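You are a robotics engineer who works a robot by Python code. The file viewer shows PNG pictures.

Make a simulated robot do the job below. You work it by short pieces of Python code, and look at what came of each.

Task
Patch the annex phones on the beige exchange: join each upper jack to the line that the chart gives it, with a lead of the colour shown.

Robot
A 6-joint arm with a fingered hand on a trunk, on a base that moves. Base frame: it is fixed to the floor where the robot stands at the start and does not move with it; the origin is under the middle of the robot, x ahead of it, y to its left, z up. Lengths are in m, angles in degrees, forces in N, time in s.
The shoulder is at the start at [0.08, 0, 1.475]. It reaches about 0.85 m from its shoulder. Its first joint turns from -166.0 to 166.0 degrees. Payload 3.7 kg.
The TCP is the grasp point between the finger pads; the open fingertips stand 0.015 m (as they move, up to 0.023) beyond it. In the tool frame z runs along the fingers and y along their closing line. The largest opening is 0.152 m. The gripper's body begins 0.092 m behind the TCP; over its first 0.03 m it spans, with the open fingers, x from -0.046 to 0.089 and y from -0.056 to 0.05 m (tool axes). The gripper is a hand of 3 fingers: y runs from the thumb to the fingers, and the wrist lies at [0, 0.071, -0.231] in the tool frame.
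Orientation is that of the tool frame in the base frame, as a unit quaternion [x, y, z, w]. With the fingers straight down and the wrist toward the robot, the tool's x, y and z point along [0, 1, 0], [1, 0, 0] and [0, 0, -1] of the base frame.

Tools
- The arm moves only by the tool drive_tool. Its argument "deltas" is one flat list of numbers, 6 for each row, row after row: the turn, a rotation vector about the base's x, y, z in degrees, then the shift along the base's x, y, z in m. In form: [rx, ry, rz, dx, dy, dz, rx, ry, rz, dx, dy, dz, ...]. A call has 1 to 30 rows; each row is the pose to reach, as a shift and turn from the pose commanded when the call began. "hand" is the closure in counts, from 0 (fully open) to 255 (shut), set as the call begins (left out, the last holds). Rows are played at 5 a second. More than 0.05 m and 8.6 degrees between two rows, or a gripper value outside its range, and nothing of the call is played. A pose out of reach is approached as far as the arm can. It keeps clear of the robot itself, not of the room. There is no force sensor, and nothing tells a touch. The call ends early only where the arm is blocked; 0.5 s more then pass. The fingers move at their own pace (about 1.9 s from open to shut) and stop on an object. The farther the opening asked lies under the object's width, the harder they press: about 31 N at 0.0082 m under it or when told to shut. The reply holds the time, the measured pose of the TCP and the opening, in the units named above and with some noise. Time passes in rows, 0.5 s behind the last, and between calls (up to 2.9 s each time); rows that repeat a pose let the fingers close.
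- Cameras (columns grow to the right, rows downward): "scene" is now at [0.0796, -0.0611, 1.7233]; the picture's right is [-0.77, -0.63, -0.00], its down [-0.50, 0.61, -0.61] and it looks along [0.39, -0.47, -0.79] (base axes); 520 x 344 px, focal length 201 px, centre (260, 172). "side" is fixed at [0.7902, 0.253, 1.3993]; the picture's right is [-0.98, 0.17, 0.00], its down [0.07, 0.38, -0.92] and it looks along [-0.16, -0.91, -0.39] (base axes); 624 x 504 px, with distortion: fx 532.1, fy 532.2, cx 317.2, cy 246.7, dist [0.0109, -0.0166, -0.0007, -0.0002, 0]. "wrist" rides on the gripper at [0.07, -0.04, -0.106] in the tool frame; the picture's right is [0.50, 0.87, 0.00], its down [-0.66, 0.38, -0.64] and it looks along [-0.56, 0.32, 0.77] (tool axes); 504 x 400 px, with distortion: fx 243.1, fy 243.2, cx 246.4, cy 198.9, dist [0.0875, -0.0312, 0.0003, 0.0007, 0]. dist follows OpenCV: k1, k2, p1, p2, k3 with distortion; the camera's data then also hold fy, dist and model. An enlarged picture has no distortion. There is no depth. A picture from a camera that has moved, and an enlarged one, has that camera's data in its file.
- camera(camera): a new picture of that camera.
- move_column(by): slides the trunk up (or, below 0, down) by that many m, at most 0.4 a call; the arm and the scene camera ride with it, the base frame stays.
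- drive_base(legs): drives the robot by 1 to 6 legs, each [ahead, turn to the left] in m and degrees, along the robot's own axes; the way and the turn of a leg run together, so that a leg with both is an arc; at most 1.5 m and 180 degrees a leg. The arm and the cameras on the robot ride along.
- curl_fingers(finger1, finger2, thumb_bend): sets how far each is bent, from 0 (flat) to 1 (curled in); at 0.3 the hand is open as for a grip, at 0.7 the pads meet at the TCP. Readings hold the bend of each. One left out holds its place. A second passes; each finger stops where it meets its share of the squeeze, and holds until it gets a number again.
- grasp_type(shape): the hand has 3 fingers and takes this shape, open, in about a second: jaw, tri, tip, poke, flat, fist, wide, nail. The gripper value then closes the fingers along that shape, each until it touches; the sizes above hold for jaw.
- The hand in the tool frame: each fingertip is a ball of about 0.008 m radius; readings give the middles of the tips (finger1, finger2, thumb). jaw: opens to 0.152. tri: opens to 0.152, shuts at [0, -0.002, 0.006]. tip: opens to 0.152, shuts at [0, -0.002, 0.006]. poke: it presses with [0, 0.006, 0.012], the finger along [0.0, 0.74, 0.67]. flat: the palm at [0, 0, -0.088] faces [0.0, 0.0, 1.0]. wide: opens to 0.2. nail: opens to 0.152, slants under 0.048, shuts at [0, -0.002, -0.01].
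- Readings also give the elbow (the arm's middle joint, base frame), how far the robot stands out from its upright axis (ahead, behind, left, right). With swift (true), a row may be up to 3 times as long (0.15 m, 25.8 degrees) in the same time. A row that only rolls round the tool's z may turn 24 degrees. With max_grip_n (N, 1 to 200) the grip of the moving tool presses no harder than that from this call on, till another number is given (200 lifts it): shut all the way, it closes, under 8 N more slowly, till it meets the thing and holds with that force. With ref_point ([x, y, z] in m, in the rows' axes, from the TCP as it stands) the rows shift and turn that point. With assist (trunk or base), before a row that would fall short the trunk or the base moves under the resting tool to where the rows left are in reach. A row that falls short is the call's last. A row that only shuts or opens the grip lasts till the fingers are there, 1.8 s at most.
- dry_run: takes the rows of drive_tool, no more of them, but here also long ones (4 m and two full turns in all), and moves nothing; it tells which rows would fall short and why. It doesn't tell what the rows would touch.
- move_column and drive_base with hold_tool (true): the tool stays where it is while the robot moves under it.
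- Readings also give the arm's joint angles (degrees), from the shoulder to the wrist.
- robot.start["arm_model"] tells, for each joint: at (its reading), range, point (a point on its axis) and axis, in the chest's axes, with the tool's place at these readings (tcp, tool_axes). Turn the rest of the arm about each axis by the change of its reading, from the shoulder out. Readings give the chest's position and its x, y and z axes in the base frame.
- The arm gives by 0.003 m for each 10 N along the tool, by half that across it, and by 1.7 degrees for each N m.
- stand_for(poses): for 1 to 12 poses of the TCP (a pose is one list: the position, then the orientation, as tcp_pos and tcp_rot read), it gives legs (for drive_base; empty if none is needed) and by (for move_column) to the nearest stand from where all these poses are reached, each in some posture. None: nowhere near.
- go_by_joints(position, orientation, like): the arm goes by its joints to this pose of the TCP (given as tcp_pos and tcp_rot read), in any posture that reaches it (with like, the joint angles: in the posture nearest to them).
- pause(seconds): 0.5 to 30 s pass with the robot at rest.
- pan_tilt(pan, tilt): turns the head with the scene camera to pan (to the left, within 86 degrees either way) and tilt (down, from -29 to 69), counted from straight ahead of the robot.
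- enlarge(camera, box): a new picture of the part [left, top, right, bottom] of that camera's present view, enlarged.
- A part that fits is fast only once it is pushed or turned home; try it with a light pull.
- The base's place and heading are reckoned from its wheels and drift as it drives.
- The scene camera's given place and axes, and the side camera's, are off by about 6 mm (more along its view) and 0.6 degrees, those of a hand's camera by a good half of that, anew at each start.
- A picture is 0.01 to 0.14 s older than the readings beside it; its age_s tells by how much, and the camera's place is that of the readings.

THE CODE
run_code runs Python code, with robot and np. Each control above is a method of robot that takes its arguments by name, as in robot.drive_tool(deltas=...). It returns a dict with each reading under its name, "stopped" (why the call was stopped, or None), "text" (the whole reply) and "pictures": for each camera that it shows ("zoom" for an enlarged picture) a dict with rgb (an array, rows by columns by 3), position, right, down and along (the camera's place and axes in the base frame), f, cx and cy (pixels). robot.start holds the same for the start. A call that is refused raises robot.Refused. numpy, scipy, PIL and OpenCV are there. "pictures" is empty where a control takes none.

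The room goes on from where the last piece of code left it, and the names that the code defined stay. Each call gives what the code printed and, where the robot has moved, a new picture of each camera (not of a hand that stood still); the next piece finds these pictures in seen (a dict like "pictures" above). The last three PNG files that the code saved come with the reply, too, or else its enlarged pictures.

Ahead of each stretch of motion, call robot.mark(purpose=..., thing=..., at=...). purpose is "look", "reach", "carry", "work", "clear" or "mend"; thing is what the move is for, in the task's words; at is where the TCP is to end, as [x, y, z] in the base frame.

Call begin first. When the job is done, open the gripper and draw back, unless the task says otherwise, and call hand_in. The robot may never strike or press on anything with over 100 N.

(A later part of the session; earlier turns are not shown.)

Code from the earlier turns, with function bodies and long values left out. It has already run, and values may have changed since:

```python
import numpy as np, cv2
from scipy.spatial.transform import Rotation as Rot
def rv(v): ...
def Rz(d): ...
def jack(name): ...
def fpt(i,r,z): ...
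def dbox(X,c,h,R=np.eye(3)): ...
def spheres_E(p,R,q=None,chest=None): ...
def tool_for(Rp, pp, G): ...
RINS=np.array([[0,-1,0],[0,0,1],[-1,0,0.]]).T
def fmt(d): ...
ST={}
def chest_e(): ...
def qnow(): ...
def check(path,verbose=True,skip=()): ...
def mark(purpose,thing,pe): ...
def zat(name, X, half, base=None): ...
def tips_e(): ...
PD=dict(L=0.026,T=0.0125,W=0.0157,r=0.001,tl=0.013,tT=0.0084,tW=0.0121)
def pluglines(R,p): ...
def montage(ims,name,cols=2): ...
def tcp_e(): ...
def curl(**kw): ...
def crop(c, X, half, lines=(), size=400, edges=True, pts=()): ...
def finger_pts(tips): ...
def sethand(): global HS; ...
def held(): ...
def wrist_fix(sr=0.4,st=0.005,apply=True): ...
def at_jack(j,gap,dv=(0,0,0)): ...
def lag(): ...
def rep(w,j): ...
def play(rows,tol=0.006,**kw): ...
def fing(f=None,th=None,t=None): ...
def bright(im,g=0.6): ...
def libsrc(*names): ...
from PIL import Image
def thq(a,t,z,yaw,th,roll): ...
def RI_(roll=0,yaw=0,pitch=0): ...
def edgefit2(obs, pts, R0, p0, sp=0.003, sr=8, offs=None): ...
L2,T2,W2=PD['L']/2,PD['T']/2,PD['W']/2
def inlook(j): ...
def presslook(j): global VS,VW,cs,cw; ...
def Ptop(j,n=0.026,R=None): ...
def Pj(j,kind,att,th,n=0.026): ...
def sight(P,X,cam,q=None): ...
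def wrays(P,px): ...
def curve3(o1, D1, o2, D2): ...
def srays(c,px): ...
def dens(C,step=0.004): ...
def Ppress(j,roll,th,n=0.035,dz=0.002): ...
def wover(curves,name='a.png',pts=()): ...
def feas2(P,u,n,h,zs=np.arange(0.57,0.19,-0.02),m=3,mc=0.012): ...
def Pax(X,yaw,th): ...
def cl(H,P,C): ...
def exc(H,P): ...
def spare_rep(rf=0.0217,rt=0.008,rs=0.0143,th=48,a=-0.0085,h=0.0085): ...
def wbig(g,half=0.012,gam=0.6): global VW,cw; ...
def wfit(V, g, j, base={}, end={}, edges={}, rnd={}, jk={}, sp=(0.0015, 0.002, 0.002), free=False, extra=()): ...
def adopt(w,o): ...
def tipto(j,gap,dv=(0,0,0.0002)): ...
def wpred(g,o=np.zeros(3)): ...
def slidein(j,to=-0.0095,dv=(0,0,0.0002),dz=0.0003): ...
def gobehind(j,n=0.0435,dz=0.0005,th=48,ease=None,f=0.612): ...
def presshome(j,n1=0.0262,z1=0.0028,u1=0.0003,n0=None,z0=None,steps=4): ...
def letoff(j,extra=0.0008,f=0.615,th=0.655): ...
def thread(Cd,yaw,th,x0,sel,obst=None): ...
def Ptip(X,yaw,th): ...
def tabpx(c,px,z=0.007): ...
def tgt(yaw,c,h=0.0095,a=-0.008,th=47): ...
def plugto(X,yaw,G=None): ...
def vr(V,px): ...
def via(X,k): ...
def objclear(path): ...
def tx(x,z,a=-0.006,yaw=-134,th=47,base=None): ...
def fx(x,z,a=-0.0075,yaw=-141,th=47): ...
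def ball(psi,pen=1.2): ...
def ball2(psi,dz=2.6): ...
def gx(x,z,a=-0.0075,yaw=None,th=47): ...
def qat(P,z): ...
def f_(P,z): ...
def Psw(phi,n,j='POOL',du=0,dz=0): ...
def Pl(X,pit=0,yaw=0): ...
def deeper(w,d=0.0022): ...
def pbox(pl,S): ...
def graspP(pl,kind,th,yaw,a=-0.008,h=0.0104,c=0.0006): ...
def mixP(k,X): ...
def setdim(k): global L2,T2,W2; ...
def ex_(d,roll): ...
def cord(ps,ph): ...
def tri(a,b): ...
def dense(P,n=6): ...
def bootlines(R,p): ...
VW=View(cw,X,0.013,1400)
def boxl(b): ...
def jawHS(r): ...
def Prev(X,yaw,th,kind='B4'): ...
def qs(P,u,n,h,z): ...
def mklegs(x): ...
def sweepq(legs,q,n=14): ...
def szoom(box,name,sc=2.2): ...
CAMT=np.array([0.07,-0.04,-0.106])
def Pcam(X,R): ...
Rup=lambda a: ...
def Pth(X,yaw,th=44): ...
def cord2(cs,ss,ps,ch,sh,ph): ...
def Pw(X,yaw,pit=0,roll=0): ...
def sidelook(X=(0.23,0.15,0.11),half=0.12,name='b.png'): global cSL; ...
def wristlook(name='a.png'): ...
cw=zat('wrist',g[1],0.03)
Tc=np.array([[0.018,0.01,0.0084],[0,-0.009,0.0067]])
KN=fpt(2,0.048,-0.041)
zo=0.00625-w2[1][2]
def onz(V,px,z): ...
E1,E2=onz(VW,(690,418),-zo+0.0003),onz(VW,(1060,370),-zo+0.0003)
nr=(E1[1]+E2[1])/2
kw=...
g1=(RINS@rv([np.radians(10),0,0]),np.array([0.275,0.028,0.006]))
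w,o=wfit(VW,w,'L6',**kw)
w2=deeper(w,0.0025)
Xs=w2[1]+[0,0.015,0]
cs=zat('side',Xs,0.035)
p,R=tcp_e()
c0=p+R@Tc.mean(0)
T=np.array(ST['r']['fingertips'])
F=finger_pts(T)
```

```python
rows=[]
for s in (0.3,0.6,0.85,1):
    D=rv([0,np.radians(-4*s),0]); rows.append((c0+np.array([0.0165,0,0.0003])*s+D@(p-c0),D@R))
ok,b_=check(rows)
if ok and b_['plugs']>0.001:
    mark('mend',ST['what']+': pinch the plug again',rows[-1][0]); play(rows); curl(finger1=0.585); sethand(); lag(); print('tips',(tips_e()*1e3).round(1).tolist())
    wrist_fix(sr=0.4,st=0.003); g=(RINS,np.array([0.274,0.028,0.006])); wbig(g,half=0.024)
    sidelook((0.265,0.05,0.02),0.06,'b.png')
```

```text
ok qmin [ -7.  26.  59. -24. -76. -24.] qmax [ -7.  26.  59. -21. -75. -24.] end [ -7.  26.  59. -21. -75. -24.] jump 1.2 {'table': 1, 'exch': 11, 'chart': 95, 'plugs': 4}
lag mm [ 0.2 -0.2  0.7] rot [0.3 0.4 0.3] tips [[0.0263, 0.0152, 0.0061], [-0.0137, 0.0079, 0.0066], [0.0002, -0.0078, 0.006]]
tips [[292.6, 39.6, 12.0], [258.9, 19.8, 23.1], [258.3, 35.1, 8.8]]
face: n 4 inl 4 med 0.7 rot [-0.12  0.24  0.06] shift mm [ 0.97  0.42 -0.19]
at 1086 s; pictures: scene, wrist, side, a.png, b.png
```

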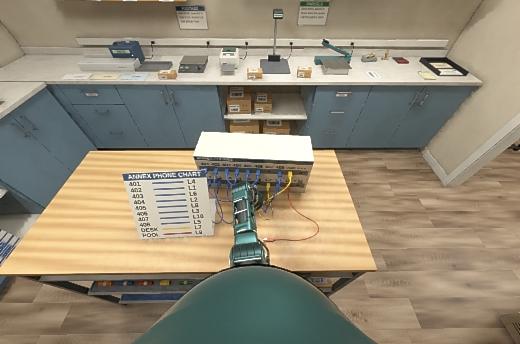

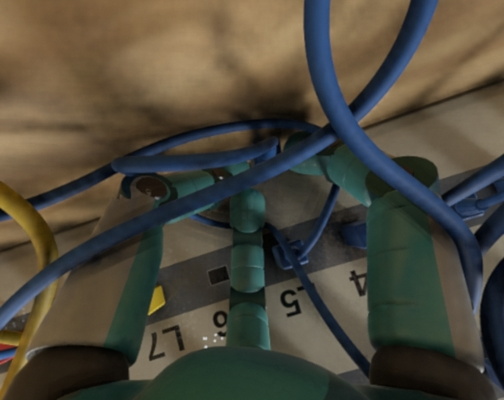

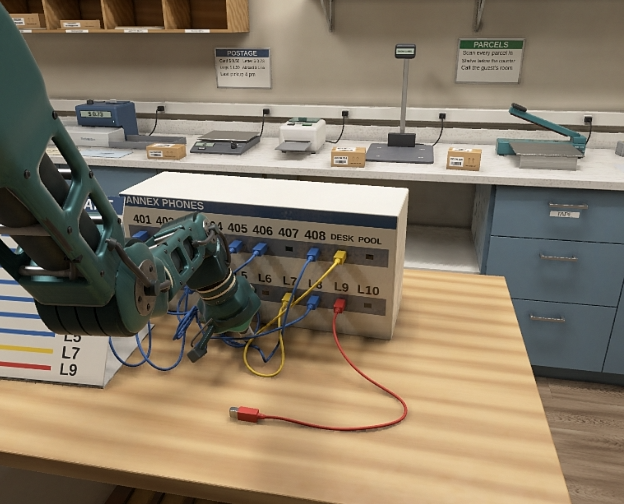

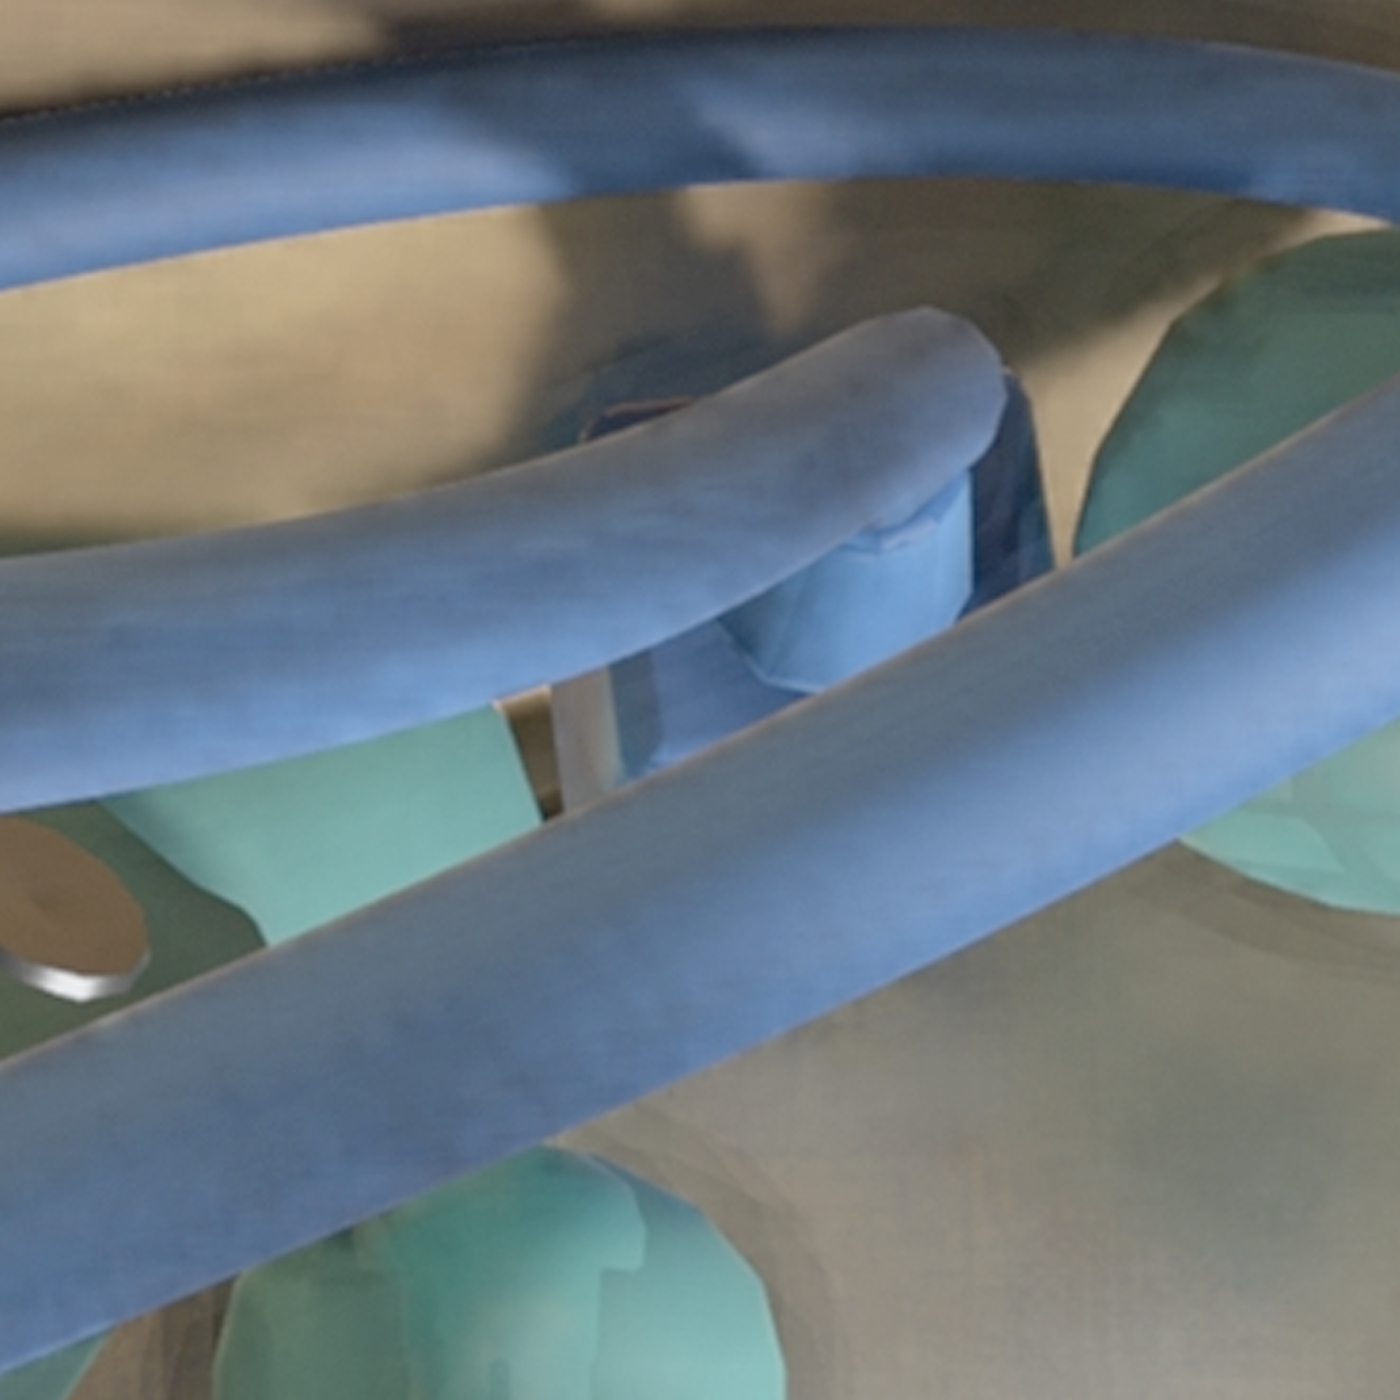

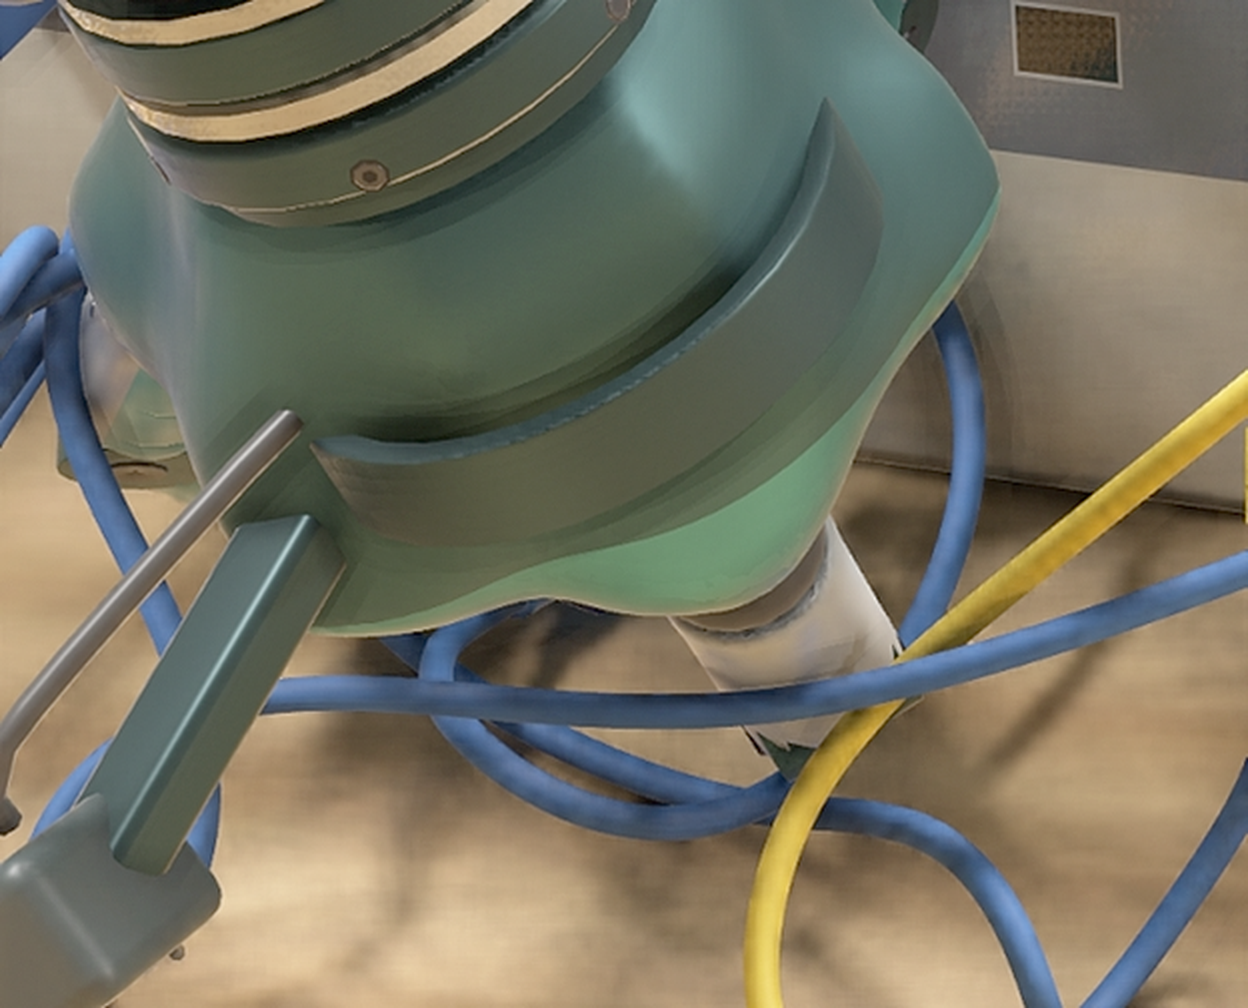

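```python
kw=dict(base={1:(762,680),-2:(970,598)},end={1:(822,548),0:(878,553),-1:(935,530)},edges={'--0':[(625,406),(690,398),(1005,367)],'-0-':[(1035,430),(1054,560)],'+0+':[(553,700),(563,805)]},sp=(0.01,0.01,0.01))
g1=(RINS@rv([np.radians(12),0,0]),np.array([0.277,0.028,0.006]))
w,o=wfit(VW,g1,'L6',**kw); w,o=wfit(VW,w,'L6',**kw); p,R=tcp_e(); w2=deeper(w,0.0025); rep(w2,'L6'); TP=(tips_e()+o-w2[1])@w2[0]; print('centre',w2[1],'tips',(TP*1e3).round(1).tolist(),'rel',Rot.from_matrix(ST['G'][0].T@R.T@w2[0]).as_rotvec(degrees=True).round(1))
print('closed',(((Tc@R.T+p+o)-w2[1])@w2[0]*1e3).round(1).tolist())
Image.fromarray(bright(crop(cw,w2[1],0.024,pluglines(*w2)+bootlines(*w2),size=900,edges=False),0.6)).save('b.png')
```

```text
res [0.4, 2.2, -1.2, -0.6, -0.9, -2.2, 1.2, 1.1, 0.8, 0.5, -0.9, 0.0, 0.1, 0.0, -0.8, -0.3, 1.0]
cam off [ 0. -0. -0.] boot [4.36 2.89 9.79] sd [0.3 0.1 0.4 0.7 0.4 0.3]
   tip-jack [ 48.62   3.12 -56.42] angles [11.6 -7.3  0.1]
   pinch in plug [[-12.8, 2.3, -15.9], [-4.0, 6.1, 17.5]]
res [0.4, 2.2, -1.2, -0.6, -0.9, -2.2, 1.2, 1.1, 0.8, 0.5, -0.9, 0.0, 0.1, 0.0, -0.8, -0.3, 1.0]
cam off [0. 0. 0.] boot [4.36 2.89 9.78] sd [0.3 0.1 0.4 0.7 0.4 0.3]
   tip-jack [ 48.62   3.11 -56.42] angles [11.6 -7.3  0.1]
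   pinch in plug [[-12.8, 2.3, -15.9], [-4.0, 6.1, 17.5]]
   tip-jack [ 48.77   0.7  -57.05] angles [11.6 -7.3  0.1]
centre [0.2771 0.0268 0.0057] tips [[-15.2, 3.0, -15.6], [8.6, 20.5, 12.3], [-6.3, 6.8, 17.8]] rel [  3.9 -11.    4.8]
closed [[-10.1, 3.4, -7.0], [-6.2, 5.9, 18.9]]
at 1086 s; pictures: b.png
```

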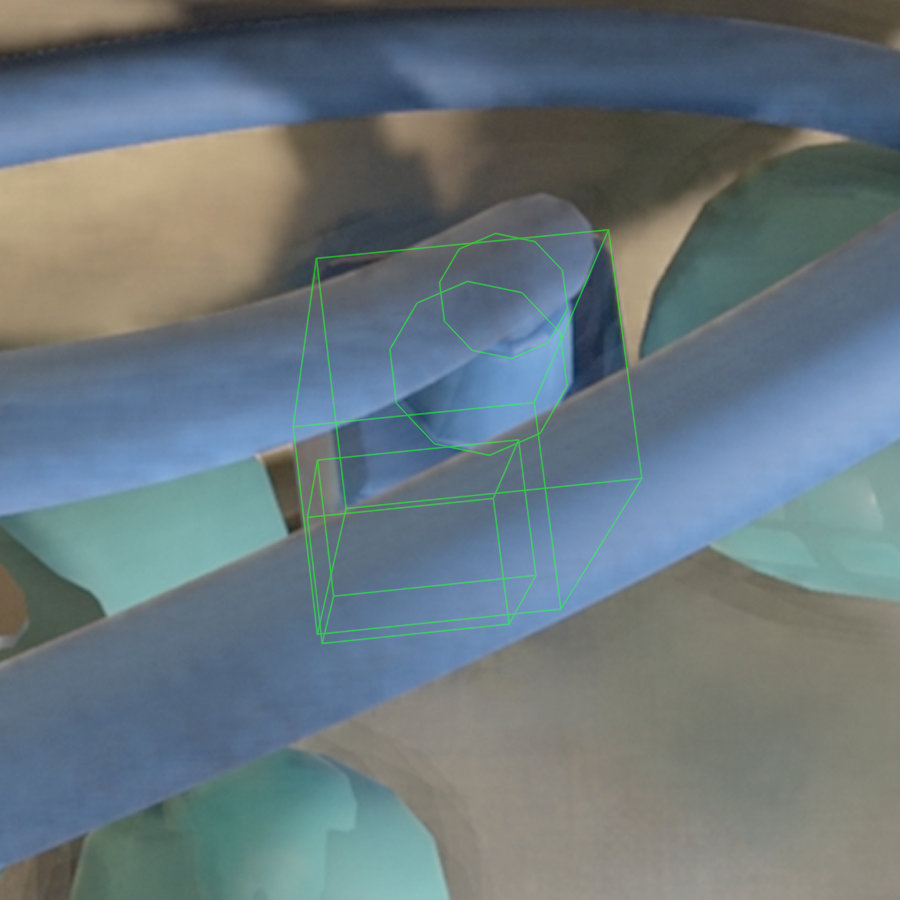

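```python
p,R=tcp_e(); play([(p+[0,-0.0005,-0.0012],R)]); lag()
fing(f=0.74,th=0.70); T=np.array(ST['r']['fingertips']); print('pinch mm',np.linalg.norm(T[0]-T[2])*1e3); lag()
wrist_fix(sr=0.4,st=0.003); g=(RINS,np.array([0.272,0.028,0.006])); wbig(g,half=0.02)
```

```text
lag mm [-0.5 -0.9 -0.8] rot [0.3 0.1 0.3] tips [[0.0263, 0.0152, 0.0061], [-0.0137, 0.0079, 0.0066], [0.0002, -0.0078, 0.006]]
pinch mm 25.867740527537382
lag mm [ 0.3 -0.5  0.1] rot [0.3 0.3 0.2] tips [[0.0171, 0.0097, 0.0071], [-0.0137, 0.0079, 0.0066], [-0.0002, -0.0095, 0.006]]
face: n 4 inl 4 med 0.74 rot [-0.17  0.11  0.03] shift mm [ 0.49 -0.23  0.24]
at 1087 s; pictures: scene, wrist, side, a.png
```

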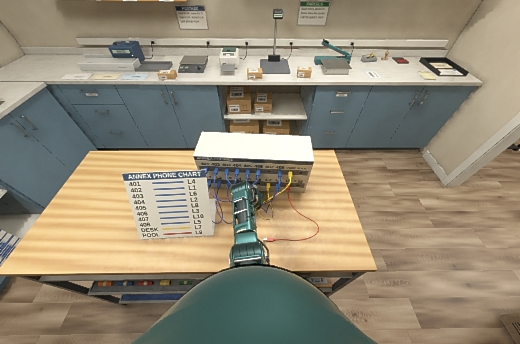

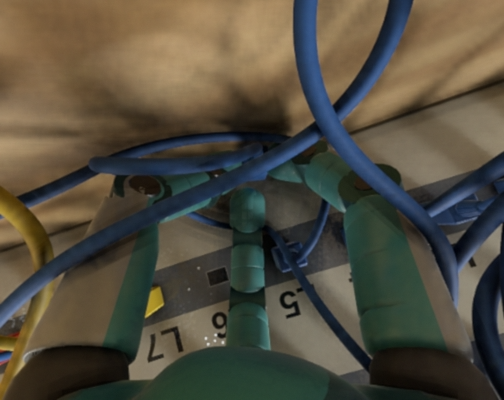

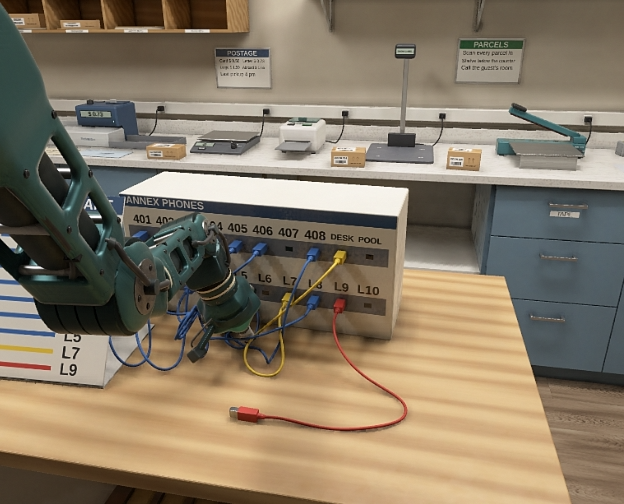

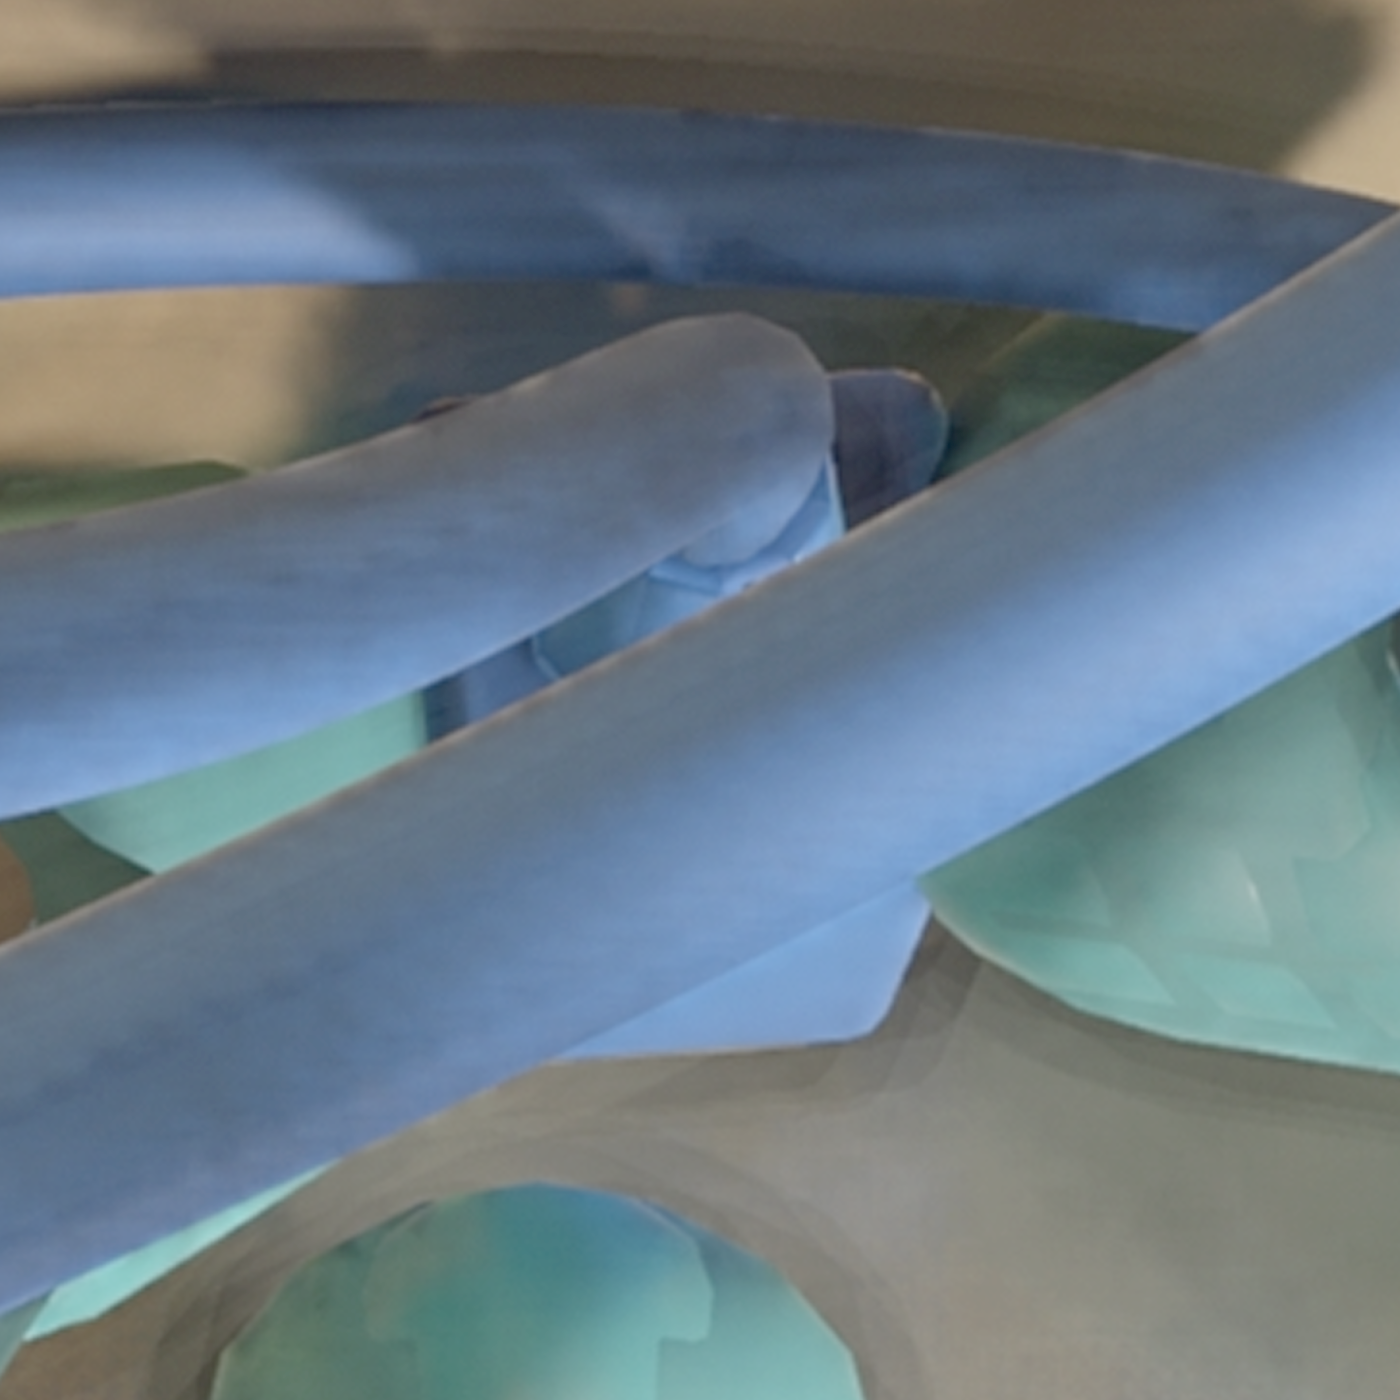

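```python
p,R=tcp_e(); c0=p+R@Tc.mean(0); P=at_jack('L6',0.028,dv=(0.002,0,0.008)); c1=P[0]+P[1]@Tc.mean(0); R1=rv([0,np.radians(-8),0])@rv([np.radians(2),0,0])@P[1]; v=Rot.from_matrix(R1@R.T).as_rotvec(); print(c0,c1,np.degrees(v))
rows=[]
for fu,fn,fz,k in ((0.08,0.2,0.03,0),(0.28,0.45,0.1,0.1),(0.52,0.7,0.22,0.3),(0.74,0.88,0.4,0.5),(0.9,0.97,0.6,0.7),(0.98,1,0.8,0.9),(1,1,0.94,1),(1,1,1,1)):
    Rs=rv(v*k)@R; rows.append((c0+(c1-c0)*[fu,fn,fz]-Rs@Tc.mean(0),Rs))
ok,b_=check(rows)
if ok and b_['plugs']>0.001:
    mark('carry',ST['what']+' to jack L6',rows[-1][0]); play(rows); lag()
    wrist_fix(sr=0.4,st=0.004); g=held(); wbig(g,half=0.018)
    sidelook((0.22,0.07,0.06),0.08,'b.png')
```

```text
[0.2719 0.0349 0.0086] [0.2271 0.0646 0.0737] [-1.3396 -0.0532 -4.0665]
ok qmin [ -7.  18.  62. -21. -91. -30.] qmax [ -3.  24.  86. -21. -76. -25.] end [ -3.  18.  86. -21. -91. -30.] jump 5.0 {'table': 1, 'exch': 16, 'chart': 99, 'plugs': 5}
lag mm [-1.5 -2.1 -2.4] rot [ 0.6 -0.1  0.1] tips [[0.0171, 0.0097, 0.0071], [-0.0137, 0.0079, 0.0066], [0.0002, -0.011, 0.0067]]
face: n 6 inl 6 med 0.09 rot [ 0.53 -0.11  0.09] shift mm [-0.41 -1.1  -0.5 ]
at 1089 s; pictures: scene, wrist, side, a.png, b.png
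```

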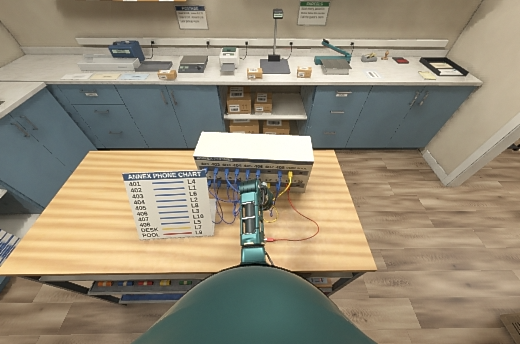

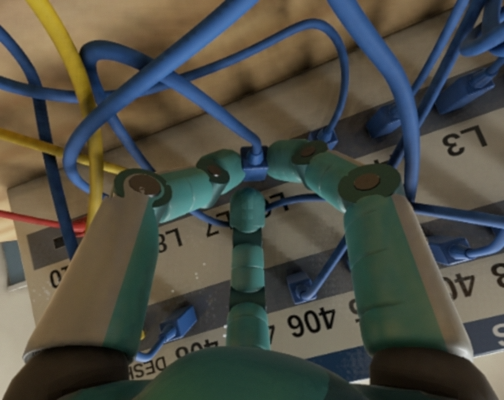

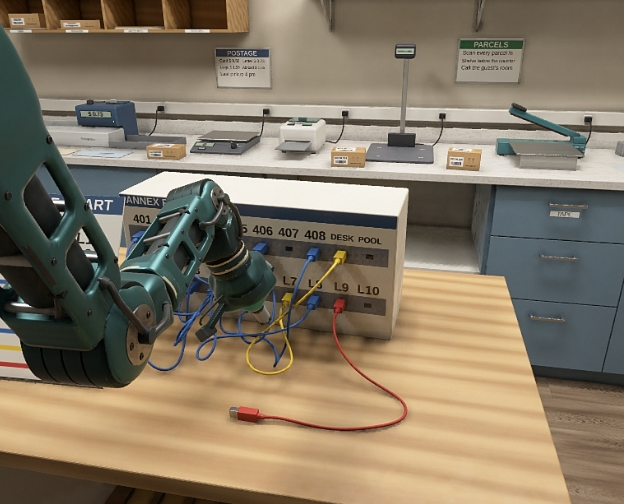

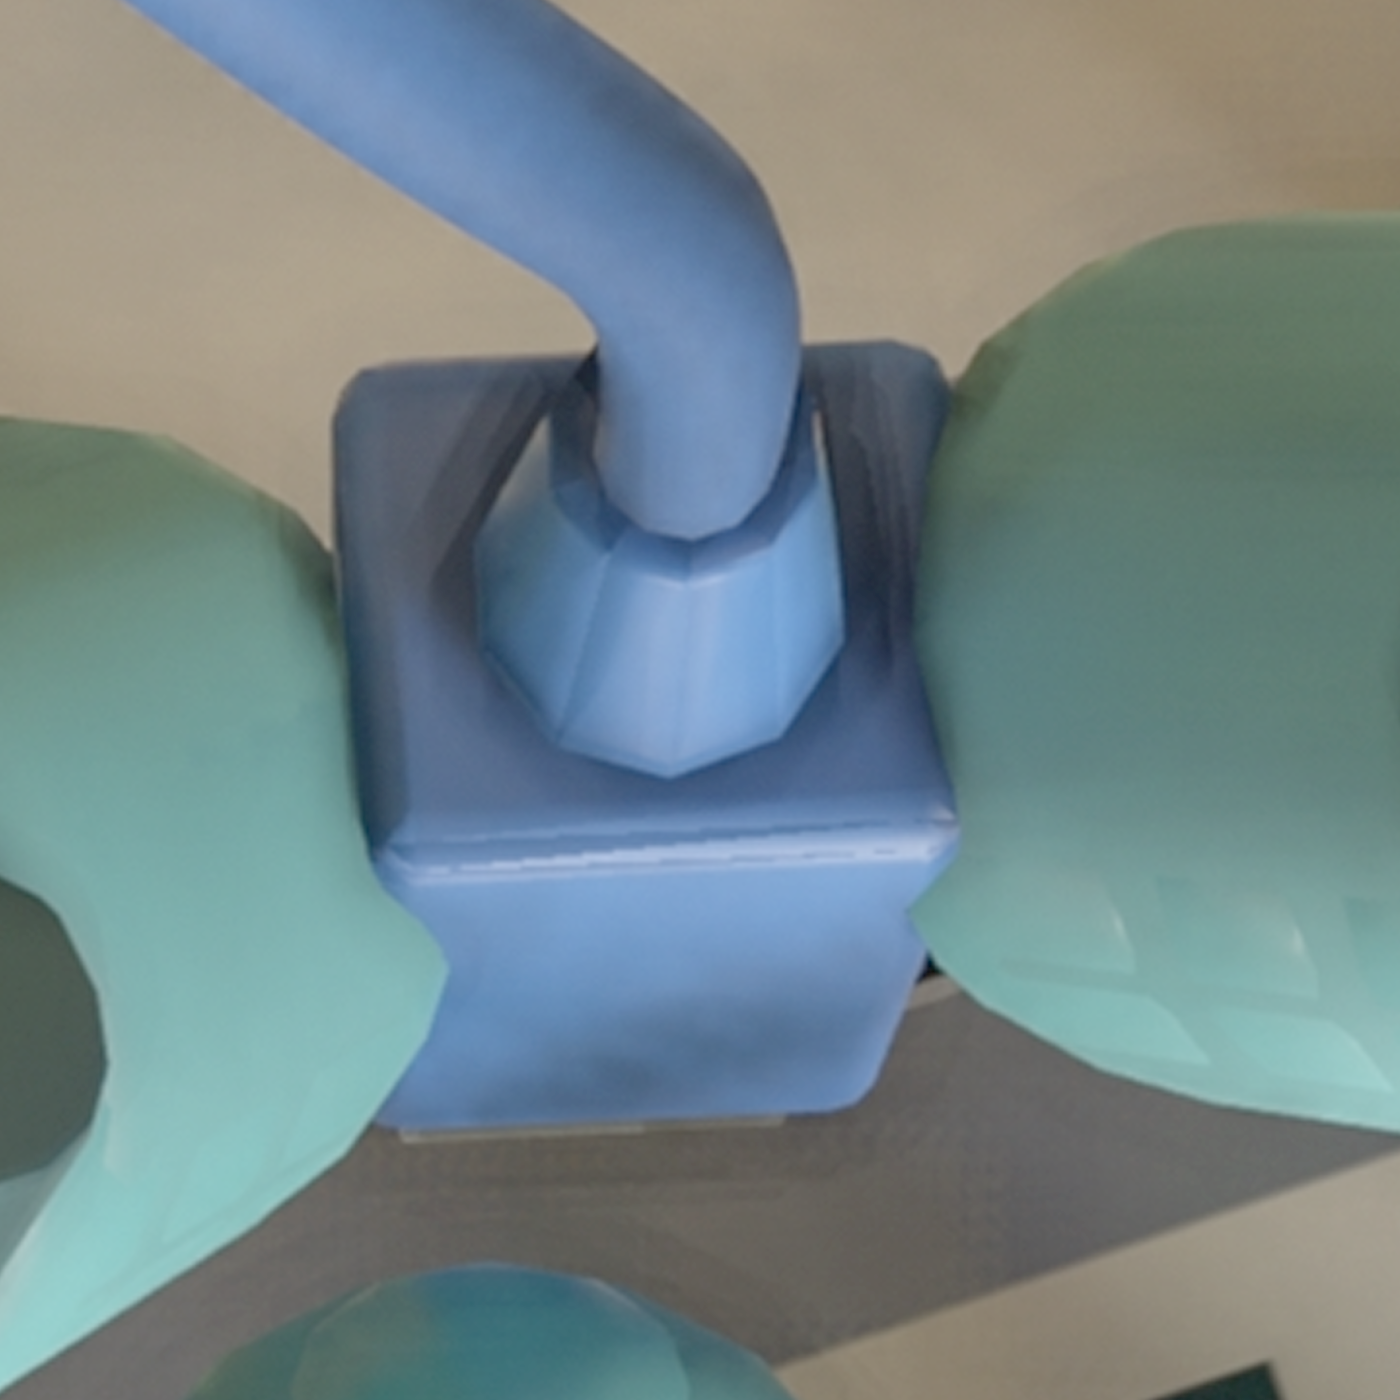

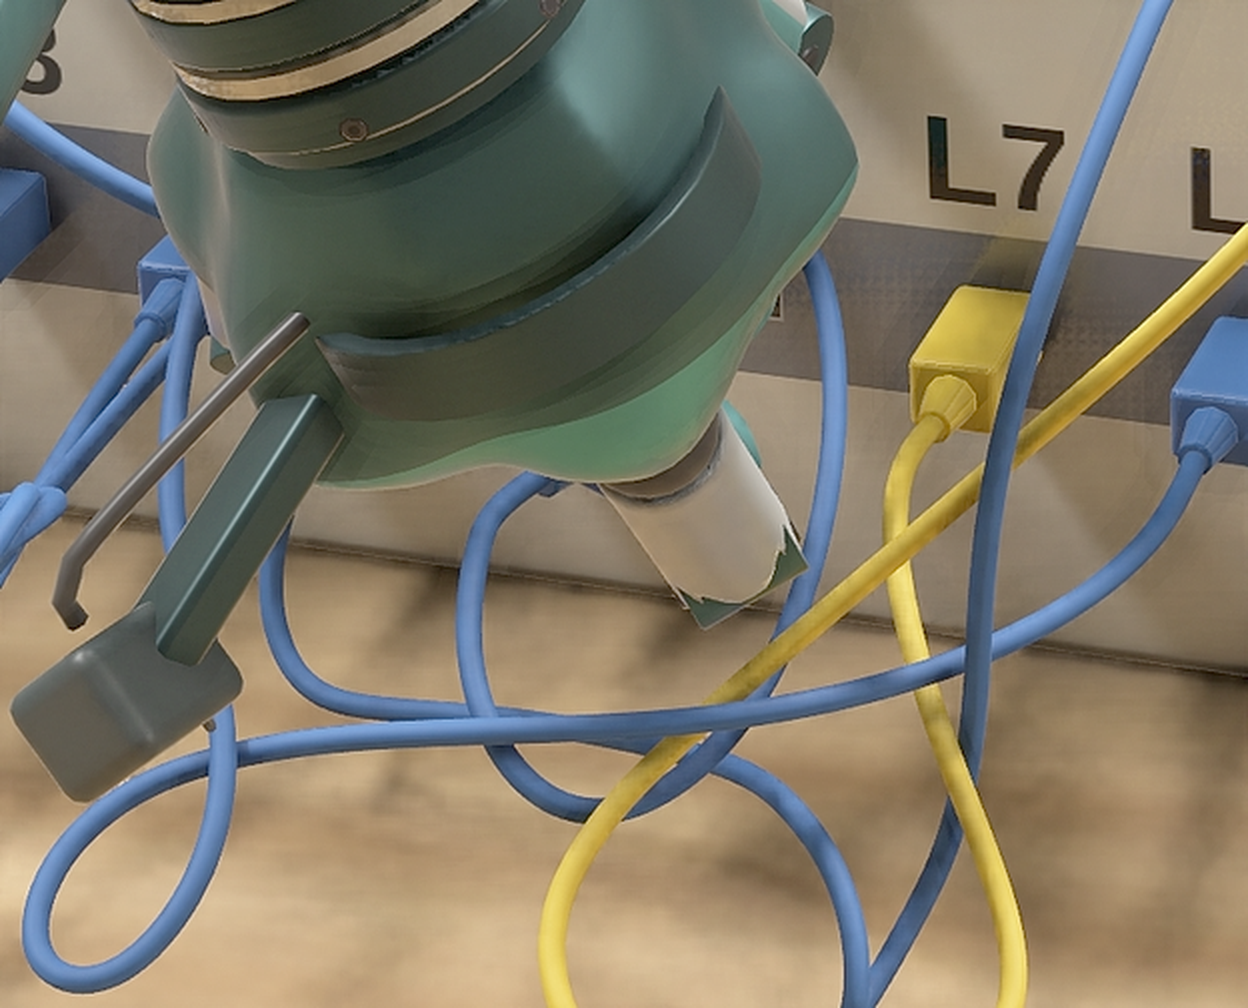

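```python
kw=dict(base={0:(668,776),1:(560,745),2:(482,650),3:(475,545),-1:(780,737),-2:(845,640)},end={0:(688,585),1:(607,557),2:(555,487),3:(550,405),-1:(773,548),-2:(820,475),-3:(815,395)},edges={'--0':[(400,365),(560,357),(860,342)],'++0':[(420,1128),(820,1112)],'-0+':[(333,440),(334,530)],'0+-':[(922,970),(885,1070)]},sp=(0.005,0.005,0.005))
w,o=wfit(VW,g,'L6',**kw); w,o=wfit(VW,w,'L6',**kw); w2=deeper(w,0.003); rep(w2,'L6'); print('tips',((tips_e()+o-w2[1])@w2[0]*1e3).round(1).tolist())
G_old=ST['G']; adopt(w2,o); p,R=tcp_e()
P0=at_jack('L6',0.022,dv=(0,0,0.0)); P1=at_jack('L6',0.010,dv=(0,0,0.0002)); print('turn',Rot.from_matrix(P1[1]@R.T).as_rotvec(degrees=True).round(1),'theta',np.degrees(np.arcsin(-P1[1][2,2])))
print('inserted:',end=' '); check([at_jack('L6',-0.007)])
v=Rot.from_matrix(P1[1]@R.T).as_rotvec(); rows=[(p+(P0[0]-p)*0.5,rv(v*0.5)@R),P0,((P0[0]+P1[0])/2,P1[1]),P1]; ok,b_=check(rows)
if ok and b_['plugs']>0.001:
    mark('carry',ST['what']+' to jack L6',P1[0]); play(rows); lag()
    wrist_fix(sr=0.4,st=0.004); g=held(); rep(g,'L6'); wbig(g,half=0.018)
    sidelook((0.22,0.05,0.06),0.06,'b.png')
```

```text
res [0.5, 0.7, -1.2, 1.2, -0.0, 3.4, 0.1, 1.1, -0.4, 0.2, -1.3, 0.9, 1.2, -2.6, 0.3, -0.6, -0.7, 1.1, -0.7, 1.0, -0.3, -0.3, -0.7, 0.9, -0.9, 0.1, -2.1, -1.9, -1.7, 1.5, -0.5, 1.5, 3.2, -0.1, -1.2]
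cam off [ 0.01 -0.03 -0.01] boot [ 4.33  2.94 10.02] sd [0.2 0.1 0.1 0.5 0.3 0.3]
   tip-jack [-4.95 32.42  8.15] angles [ 14.7 -11.    3. ]
   pinch in plug [[-8.0, 1.4, -13.2], [-4.6, 3.0, 13.2]]
res [0.5, 0.7, -1.3, 1.2, -0.1, 3.4, 0.0, 1.1, -0.5, 0.2, -1.3, 1.0, 1.2, -2.6, 0.3, -0.6, -0.7, 1.1, -0.7, 0.9, -0.3, -0.3, -0.6, 0.9, -0.9, 0.1, -2.1, -1.9, -1.7, 1.6, -0.4, 1.4, 3.2, -0.1, -1.2]
cam off [ 0. -0. -0.] boot [ 4.33  2.94 10.02] sd [0.2 0.1 0.1 0.5 0.3 0.3]
   tip-jack [-4.96 32.48  8.16] angles [ 14.7 -11.    3. ]
   pinch in plug [[-7.9, 1.4, -13.2], [-4.6, 3.0, 13.2]]
   tip-jack [-5.13 29.56  7.46] angles [ 14.7 -11.    3. ]
tips [[-10.8, 2.2, -13.1], [8.5, 18.6, 4.6], [-7.4, 3.8, 13.4]]
turn [ 3.  14.7 11. ] theta 48.643277978800135
inserted: ok qmin [ -6.  27.  70. -33. -85. -39.] qmax [ -6.  27.  70. -33. -85. -39.] end [ -6.  27.  70. -33. -85. -39.] jump 15.2 {'table': 57, 'exch': 1, 'chart': 109, 'plugs': -11}
ok qmin [ -7.  20.  76. -33. -90. -40.] qmax [ -5.  23.  82. -27. -87. -36.] end [ -6.  23.  76. -33. -87. -40.] jump 6.1 {'table': 57, 'exch': 18, 'chart': 115, 'plugs': -5}
at 1089 s; pictures: none, as the robot has not moved
```

```python
def Pent(j,gap,ro=0,yw=0,pi=0,dv=(0,0,0)):
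    RI=RINS@rv(np.radians([ro,yw,pi])); tip=jack(j)+[0,gap,0]+np.array(dv); return tool_for(RI,tip-RI[:,0]*(L2+PD['tl']),ST['G'])
T=np.array(ST['r']['fingertips']); F=finger_pts(T)
for ro,yw,pi in ((0,0,0),(0,0,4),(0,0,7),(0,-4,4),(0,-4,7),(2,-4,4),(2,-6,4),(2,-6,7),(0,-7,0),(3,-7,3),(0,4,7)):
    P=Pent('L6',-0.0055,ro,yw,pi); print(ro,yw,pi,fmt(check([P],verbose=False)[1]),'f2',[((P[0]+P[1]@fpt(1,*x)-jack('L6'))*1e3).round().astype(int).tolist() for x in F[1]],'cam',((P[0]+P[1]@CAMT)*1e3).round())
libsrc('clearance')
```

```text
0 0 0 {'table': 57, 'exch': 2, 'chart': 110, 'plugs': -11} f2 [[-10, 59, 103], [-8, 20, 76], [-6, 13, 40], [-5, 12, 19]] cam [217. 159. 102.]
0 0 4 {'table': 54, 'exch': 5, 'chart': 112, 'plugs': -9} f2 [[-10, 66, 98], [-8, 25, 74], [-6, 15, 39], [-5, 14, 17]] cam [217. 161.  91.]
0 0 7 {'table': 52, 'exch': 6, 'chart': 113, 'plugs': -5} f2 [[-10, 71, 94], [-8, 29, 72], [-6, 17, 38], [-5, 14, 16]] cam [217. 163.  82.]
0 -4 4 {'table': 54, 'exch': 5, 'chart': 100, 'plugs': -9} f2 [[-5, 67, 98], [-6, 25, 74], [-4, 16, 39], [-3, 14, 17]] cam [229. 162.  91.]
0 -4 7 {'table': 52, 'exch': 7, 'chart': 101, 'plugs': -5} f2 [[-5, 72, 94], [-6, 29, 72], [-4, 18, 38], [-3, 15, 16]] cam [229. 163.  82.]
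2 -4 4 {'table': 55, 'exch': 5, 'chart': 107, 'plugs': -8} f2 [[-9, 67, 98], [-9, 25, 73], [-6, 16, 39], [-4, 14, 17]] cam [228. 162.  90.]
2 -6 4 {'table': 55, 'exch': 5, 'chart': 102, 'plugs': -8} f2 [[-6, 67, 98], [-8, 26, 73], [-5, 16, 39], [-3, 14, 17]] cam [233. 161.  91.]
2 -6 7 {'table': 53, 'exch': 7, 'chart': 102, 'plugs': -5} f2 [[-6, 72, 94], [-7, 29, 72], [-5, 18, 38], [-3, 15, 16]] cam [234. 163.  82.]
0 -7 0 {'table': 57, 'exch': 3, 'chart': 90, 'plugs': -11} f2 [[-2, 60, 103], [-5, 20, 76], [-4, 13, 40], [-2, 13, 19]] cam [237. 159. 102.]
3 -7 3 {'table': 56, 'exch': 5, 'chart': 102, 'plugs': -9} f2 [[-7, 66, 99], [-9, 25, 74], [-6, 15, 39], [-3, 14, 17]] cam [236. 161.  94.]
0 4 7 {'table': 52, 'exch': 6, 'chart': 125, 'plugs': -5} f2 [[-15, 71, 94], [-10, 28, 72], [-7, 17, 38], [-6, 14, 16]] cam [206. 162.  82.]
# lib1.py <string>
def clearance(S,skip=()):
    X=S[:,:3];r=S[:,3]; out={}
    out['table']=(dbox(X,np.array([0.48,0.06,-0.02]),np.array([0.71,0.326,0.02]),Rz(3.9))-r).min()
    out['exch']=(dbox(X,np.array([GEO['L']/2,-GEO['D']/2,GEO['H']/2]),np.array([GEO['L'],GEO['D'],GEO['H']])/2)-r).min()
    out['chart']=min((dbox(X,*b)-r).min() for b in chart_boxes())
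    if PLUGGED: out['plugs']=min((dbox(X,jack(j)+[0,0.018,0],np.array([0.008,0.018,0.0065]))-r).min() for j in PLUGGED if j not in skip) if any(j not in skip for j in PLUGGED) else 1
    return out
at 1089 s; pictures: none, as the robot has not moved
```

```python
p,R=tcp_e(); T=np.array(ST['r']['fingertips']); PC=(T[0]+T[2])/2; PA=(T[0]-T[2])/np.linalg.norm(T[0]-T[2])
def Gpiv(G,deg):
    D=rv(PA*np.radians(deg)); return (D@G[0],PC+D@(G[1]-PC))
G0=ST['G']; print('sign',Rot.from_matrix(G0[0].T@Gpiv(G0,10)[0]).as_rotvec(degrees=True).round(1))
for ro,yw,pi in ((0,0,10),(1.5,0,10),(1.5,0,12),(1.5,3,12)):
    P=Pent('L6',-0.002,ro,yw,pi); print('entry',ro,yw,pi,fmt(check([P],verbose=False)[1]),'cam',((P[0]+P[1]@CAMT)*1e3).round(),'kn',((P[0]+P[1]@KN)*1e3).round())
for pv in (12,16,20,24):
  for ro,yw,pi in ((0,0,0),(2,2,3)):
    ST['G']=Gpiv(G0,pv); P=Pent('L6',-0.0065,ro,yw,pi); ok,b_=check([P],verbose=False); print('in',pv,ro,yw,pi,ok,fmt(b_),'theta',round(np.degrees(np.arcsin(-P[1][2,2]))),'cam',((P[0]+P[1]@CAMT)*1e3).round(),'kn',((P[0]+P[1]@KN)*1e3).round(),'f2 in plug',((T[1]-ST['G'][1])@ST['G'][0]*1e3).round())
ST['G']=G0
for th in (48,40,32):
    for ro in (0,6,13):
        P=Ppress('L6',ro,th,n=0.035,dz=0); print('press',th,ro,fmt(check([P],verbose=False)[1]),'cam',((P[0]+P[1]@CAMT)*1e3).round())
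```

```text
sign [-1.3 -0.6 -9.9]
entry 0 0 10 {'table': 50, 'exch': 11, 'chart': 116, 'plugs': 1} cam [217. 167.  73.] kn [177.  80.  74.]
entry 1.5 0 10 {'table': 51, 'exch': 11, 'chart': 120, 'plugs': 1} cam [217. 167.  73.] kn [177.  80.  73.]
entry 1.5 0 12 {'table': 49, 'exch': 11, 'chart': 121, 'plugs': 3} cam [217. 167.  67.] kn [177.  80.  70.]
entry 1.5 3 12 {'table': 49, 'exch': 11, 'chart': 130, 'plugs': 3} cam [208. 167.  67.] kn [173.  77.  70.]
in 12 0 0 0 True {'table': 57, 'exch': 7, 'chart': 123, 'plugs': -5} theta 37 cam [215. 163.  75.] kn [176.  75.  78.] f2 in plug [ 5. 22.  5.]
in 12 2 2 3 True {'table': 49, 'exch': 8, 'chart': 136, 'plugs': 0} theta 33 cam [209. 163.  65.] kn [173.  74.  72.] f2 in plug [ 5. 22.  5.]
in 16 0 0 0 True {'table': 49, 'exch': 8, 'chart': 127, 'plugs': -3} theta 33 cam [214. 163.  65.] kn [176.  76.  74.] f2 in plug [ 4. 23.  5.]
in 16 2 2 3 False {'table': 40, 'exch': 9, 'chart': 140, 'plugs': 2} theta 29 cam [209. 162.  56.] kn [173.  74.  68.] f2 in plug [ 4. 23.  5.]
in 20 0 0 0 False {'table': 40, 'exch': 10, 'chart': 130, 'plugs': 0} theta 29 cam [214. 163.  56.] kn [176.  76.  70.] f2 in plug [ 2. 23.  5.]
in 20 2 2 3 False {'table': 30, 'exch': 11, 'chart': 142, 'plugs': 2} theta 25 cam [208. 161.  47.] kn [173.  74.  64.] f2 in plug [ 2. 23.  5.]
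in 24 0 0 0 False {'table': 30, 'exch': 11, 'chart': 132, 'plugs': 4} theta 25 cam [213. 162.  47.] kn [176.  76.  67.] f2 in plug [ 1. 24.  5.]
in 24 2 2 3 False {'table': 21, 'exch': 12, 'chart': 144, 'plugs': 2} theta 21 cam [208. 160.  37.] kn [173.  74.  61.] f2 in plug [ 1. 24.  5.]
press 48 0 {'table': 50, 'exch': 13, 'chart': 79, 'plugs': -1} cam [237. 169.  81.]
press 48 6 {'table': 51, 'exch': 13, 'chart': 98, 'plugs': -1} cam [235. 169.  82.]
press 48 13 {'table': 53, 'exch': 13, 'chart': 120, 'plugs': 1} cam [233. 169.  83.]
press 40 0 {'table': 50, 'exch': 8, 'chart': 73, 'plugs': -6} cam [237. 165.  99.]
press 40 6 {'table': 52, 'exch': 8, 'chart': 94, 'plugs': -6} cam [233. 165. 100.]
press 40 13 {'table': 53, 'exch': 8, 'chart': 120, 'plugs': -3} cam [228. 165. 101.]
press 32 0 {'table': 50, 'exch': 3, 'chart': 67, 'plugs': -14} cam [237. 158. 117.]
press 32 6 {'table': 52, 'exch': 3, 'chart': 91, 'plugs': -14} cam [231. 158. 118.]
press 32 13 {'table': 53, 'exch': 3, 'chart': 119, 'plugs': -6} cam [224. 158. 118.]
at 1089 s; pictures: none, as the robot has not moved
```

```python
def fine(P,js=('406','405','L5','L7')):
    S=spheres_E(P[0],P[1],qnow(),chest_e()); X,r=S[:,:3],S[:,3]; out=[]
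    for j in js:
        d=dbox(X,jack(j)+[0,0.01365,0],np.array([0.00715,0.01365,0.00625]))-r; m=d.min()
        db=min((np.linalg.norm(X-jack(j)-[0,n,0],axis=1)-r-rr).min() for n,rr in ((0.029,0.0042),(0.033,0.0036),(0.037,0.003),(0.041,0.0023),(0.045,0.0023),(0.049,0.0023)))
        out.append('%s %.1f/%.1f'%(j,m*1e3,db*1e3))
    return ' '.join(out)
for ro,yw,pi in ((0,0,7),(1.5,0,7),(0,0,10),(1.5,1,10),(1.5,1,12)):
    print('entry',ro,yw,pi,fine(Pent('L6',-0.002,ro,yw,pi)))
for pv in (4,8,12,16):
  for ro,yw,pi in ((0,0,0),(2,1,3),(2,1,5)):
    ST['G']=Gpiv(G0,pv); P=Pent('L6',-0.006,ro,yw,pi); print('in',pv,ro,yw,pi,check([P],verbose=False)[0],round(np.degrees(np.arcsin(-P[1][2,2]))),fine(P))
ST['G']=G_old; print('first try, no touch felt:',fine(at_jack('L6',-0.006))); ST['G']=G0
for th in (48,54):
    for ro in (6,13): print('press',th,ro,check([Ppress('L6',ro,th,n=0.035,dz=0)],verbose=False)[0],fine(Ppress('L6',ro,th,n=0.035,dz=0)))
```

```text
entry 0 0 7 406 0.4/-2.2 405 36.2/40.5 L5 16.9/9.5 L7 14.3/6.0
entry 1.5 0 7 406 0.9/-0.3 405 38.2/42.4 L5 17.0/9.8 L7 14.2/5.4
entry 0 0 10 406 3.9/1.6 405 37.2/41.4 L5 16.9/9.1 L7 14.5/4.9
entry 1.5 1 10 406 4.3/3.6 405 39.6/43.8 L5 17.8/10.3 L7 13.5/3.3
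entry 1.5 1 12 406 6.7/5.8 405 40.4/44.6 L5 17.8/10.2 L7 13.6/2.9
in 4 0 0 0 True 45 406 -4.5/-4.3 405 35.8/39.6 L5 14.5/11.1 L7 10.8/7.4
in 4 2 1 3 True 41 406 -1.6/0.3 405 39.3/43.4 L5 15.7/11.5 L7 9.7/3.6
in 4 2 1 5 True 39 406 -0.0/1.3 405 39.6/43.8 L5 15.7/10.9 L7 9.9/2.5
in 8 0 0 0 True 41 406 -4.3/-3.1 405 36.4/40.4 L5 14.7/10.8 L7 10.8/6.1
in 8 2 1 3 True 37 406 0.3/2.8 405 40.3/44.3 L5 15.9/11.2 L7 9.9/2.4
in 8 2 1 5 True 35 406 2.6/4.4 405 40.9/44.9 L5 15.9/10.7 L7 10.1/1.5
in 12 0 0 0 True 37 406 -1.5/-0.3 405 37.6/41.4 L5 14.9/10.5 L7 10.8/4.8
in 12 2 1 3 True 33 406 3.8/4.6 405 41.9/45.7 L5 16.0/11.0 L7 10.0/1.5
in 12 2 1 5 False 31 406 6.5/6.2 405 42.7/46.5 L5 16.0/10.6 L7 10.2/0.8
in 16 0 0 0 True 33 406 2.7/1.3 405 39.2/42.8 L5 15.1/10.2 L7 10.9/3.7
in 16 2 1 3 False 29 406 8.1/7.0 405 43.9/47.3 L5 16.2/10.9 L7 10.1/0.7
in 16 2 1 5 False 27 406 11.0/9.2 405 45.0/48.2 L5 16.2/10.5 L7 10.2/0.3
first try, no touch felt: 406 2.7/3.6 405 45.9/44.6 L5 13.2/11.2 L7 15.3/9.9
press 48 6 True 406 2.5/-3.4 405 33.9/36.4 L5 13.6/3.7 L7 20.9/13.6
press 48 13 True 406 4.8/3.4 405 42.4/46.4 L5 13.8/5.7 L7 20.8/12.2
press 54 6 True 406 7.7/1.5 405 35.7/38.0 L5 13.4/3.2 L7 21.2/13.7
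press 54 13 True 406 9.4/6.7 405 43.9/47.0 L5 13.5/4.6 L7 21.2/12.9
at 1089 s; pictures: none, as the robot has not moved
```

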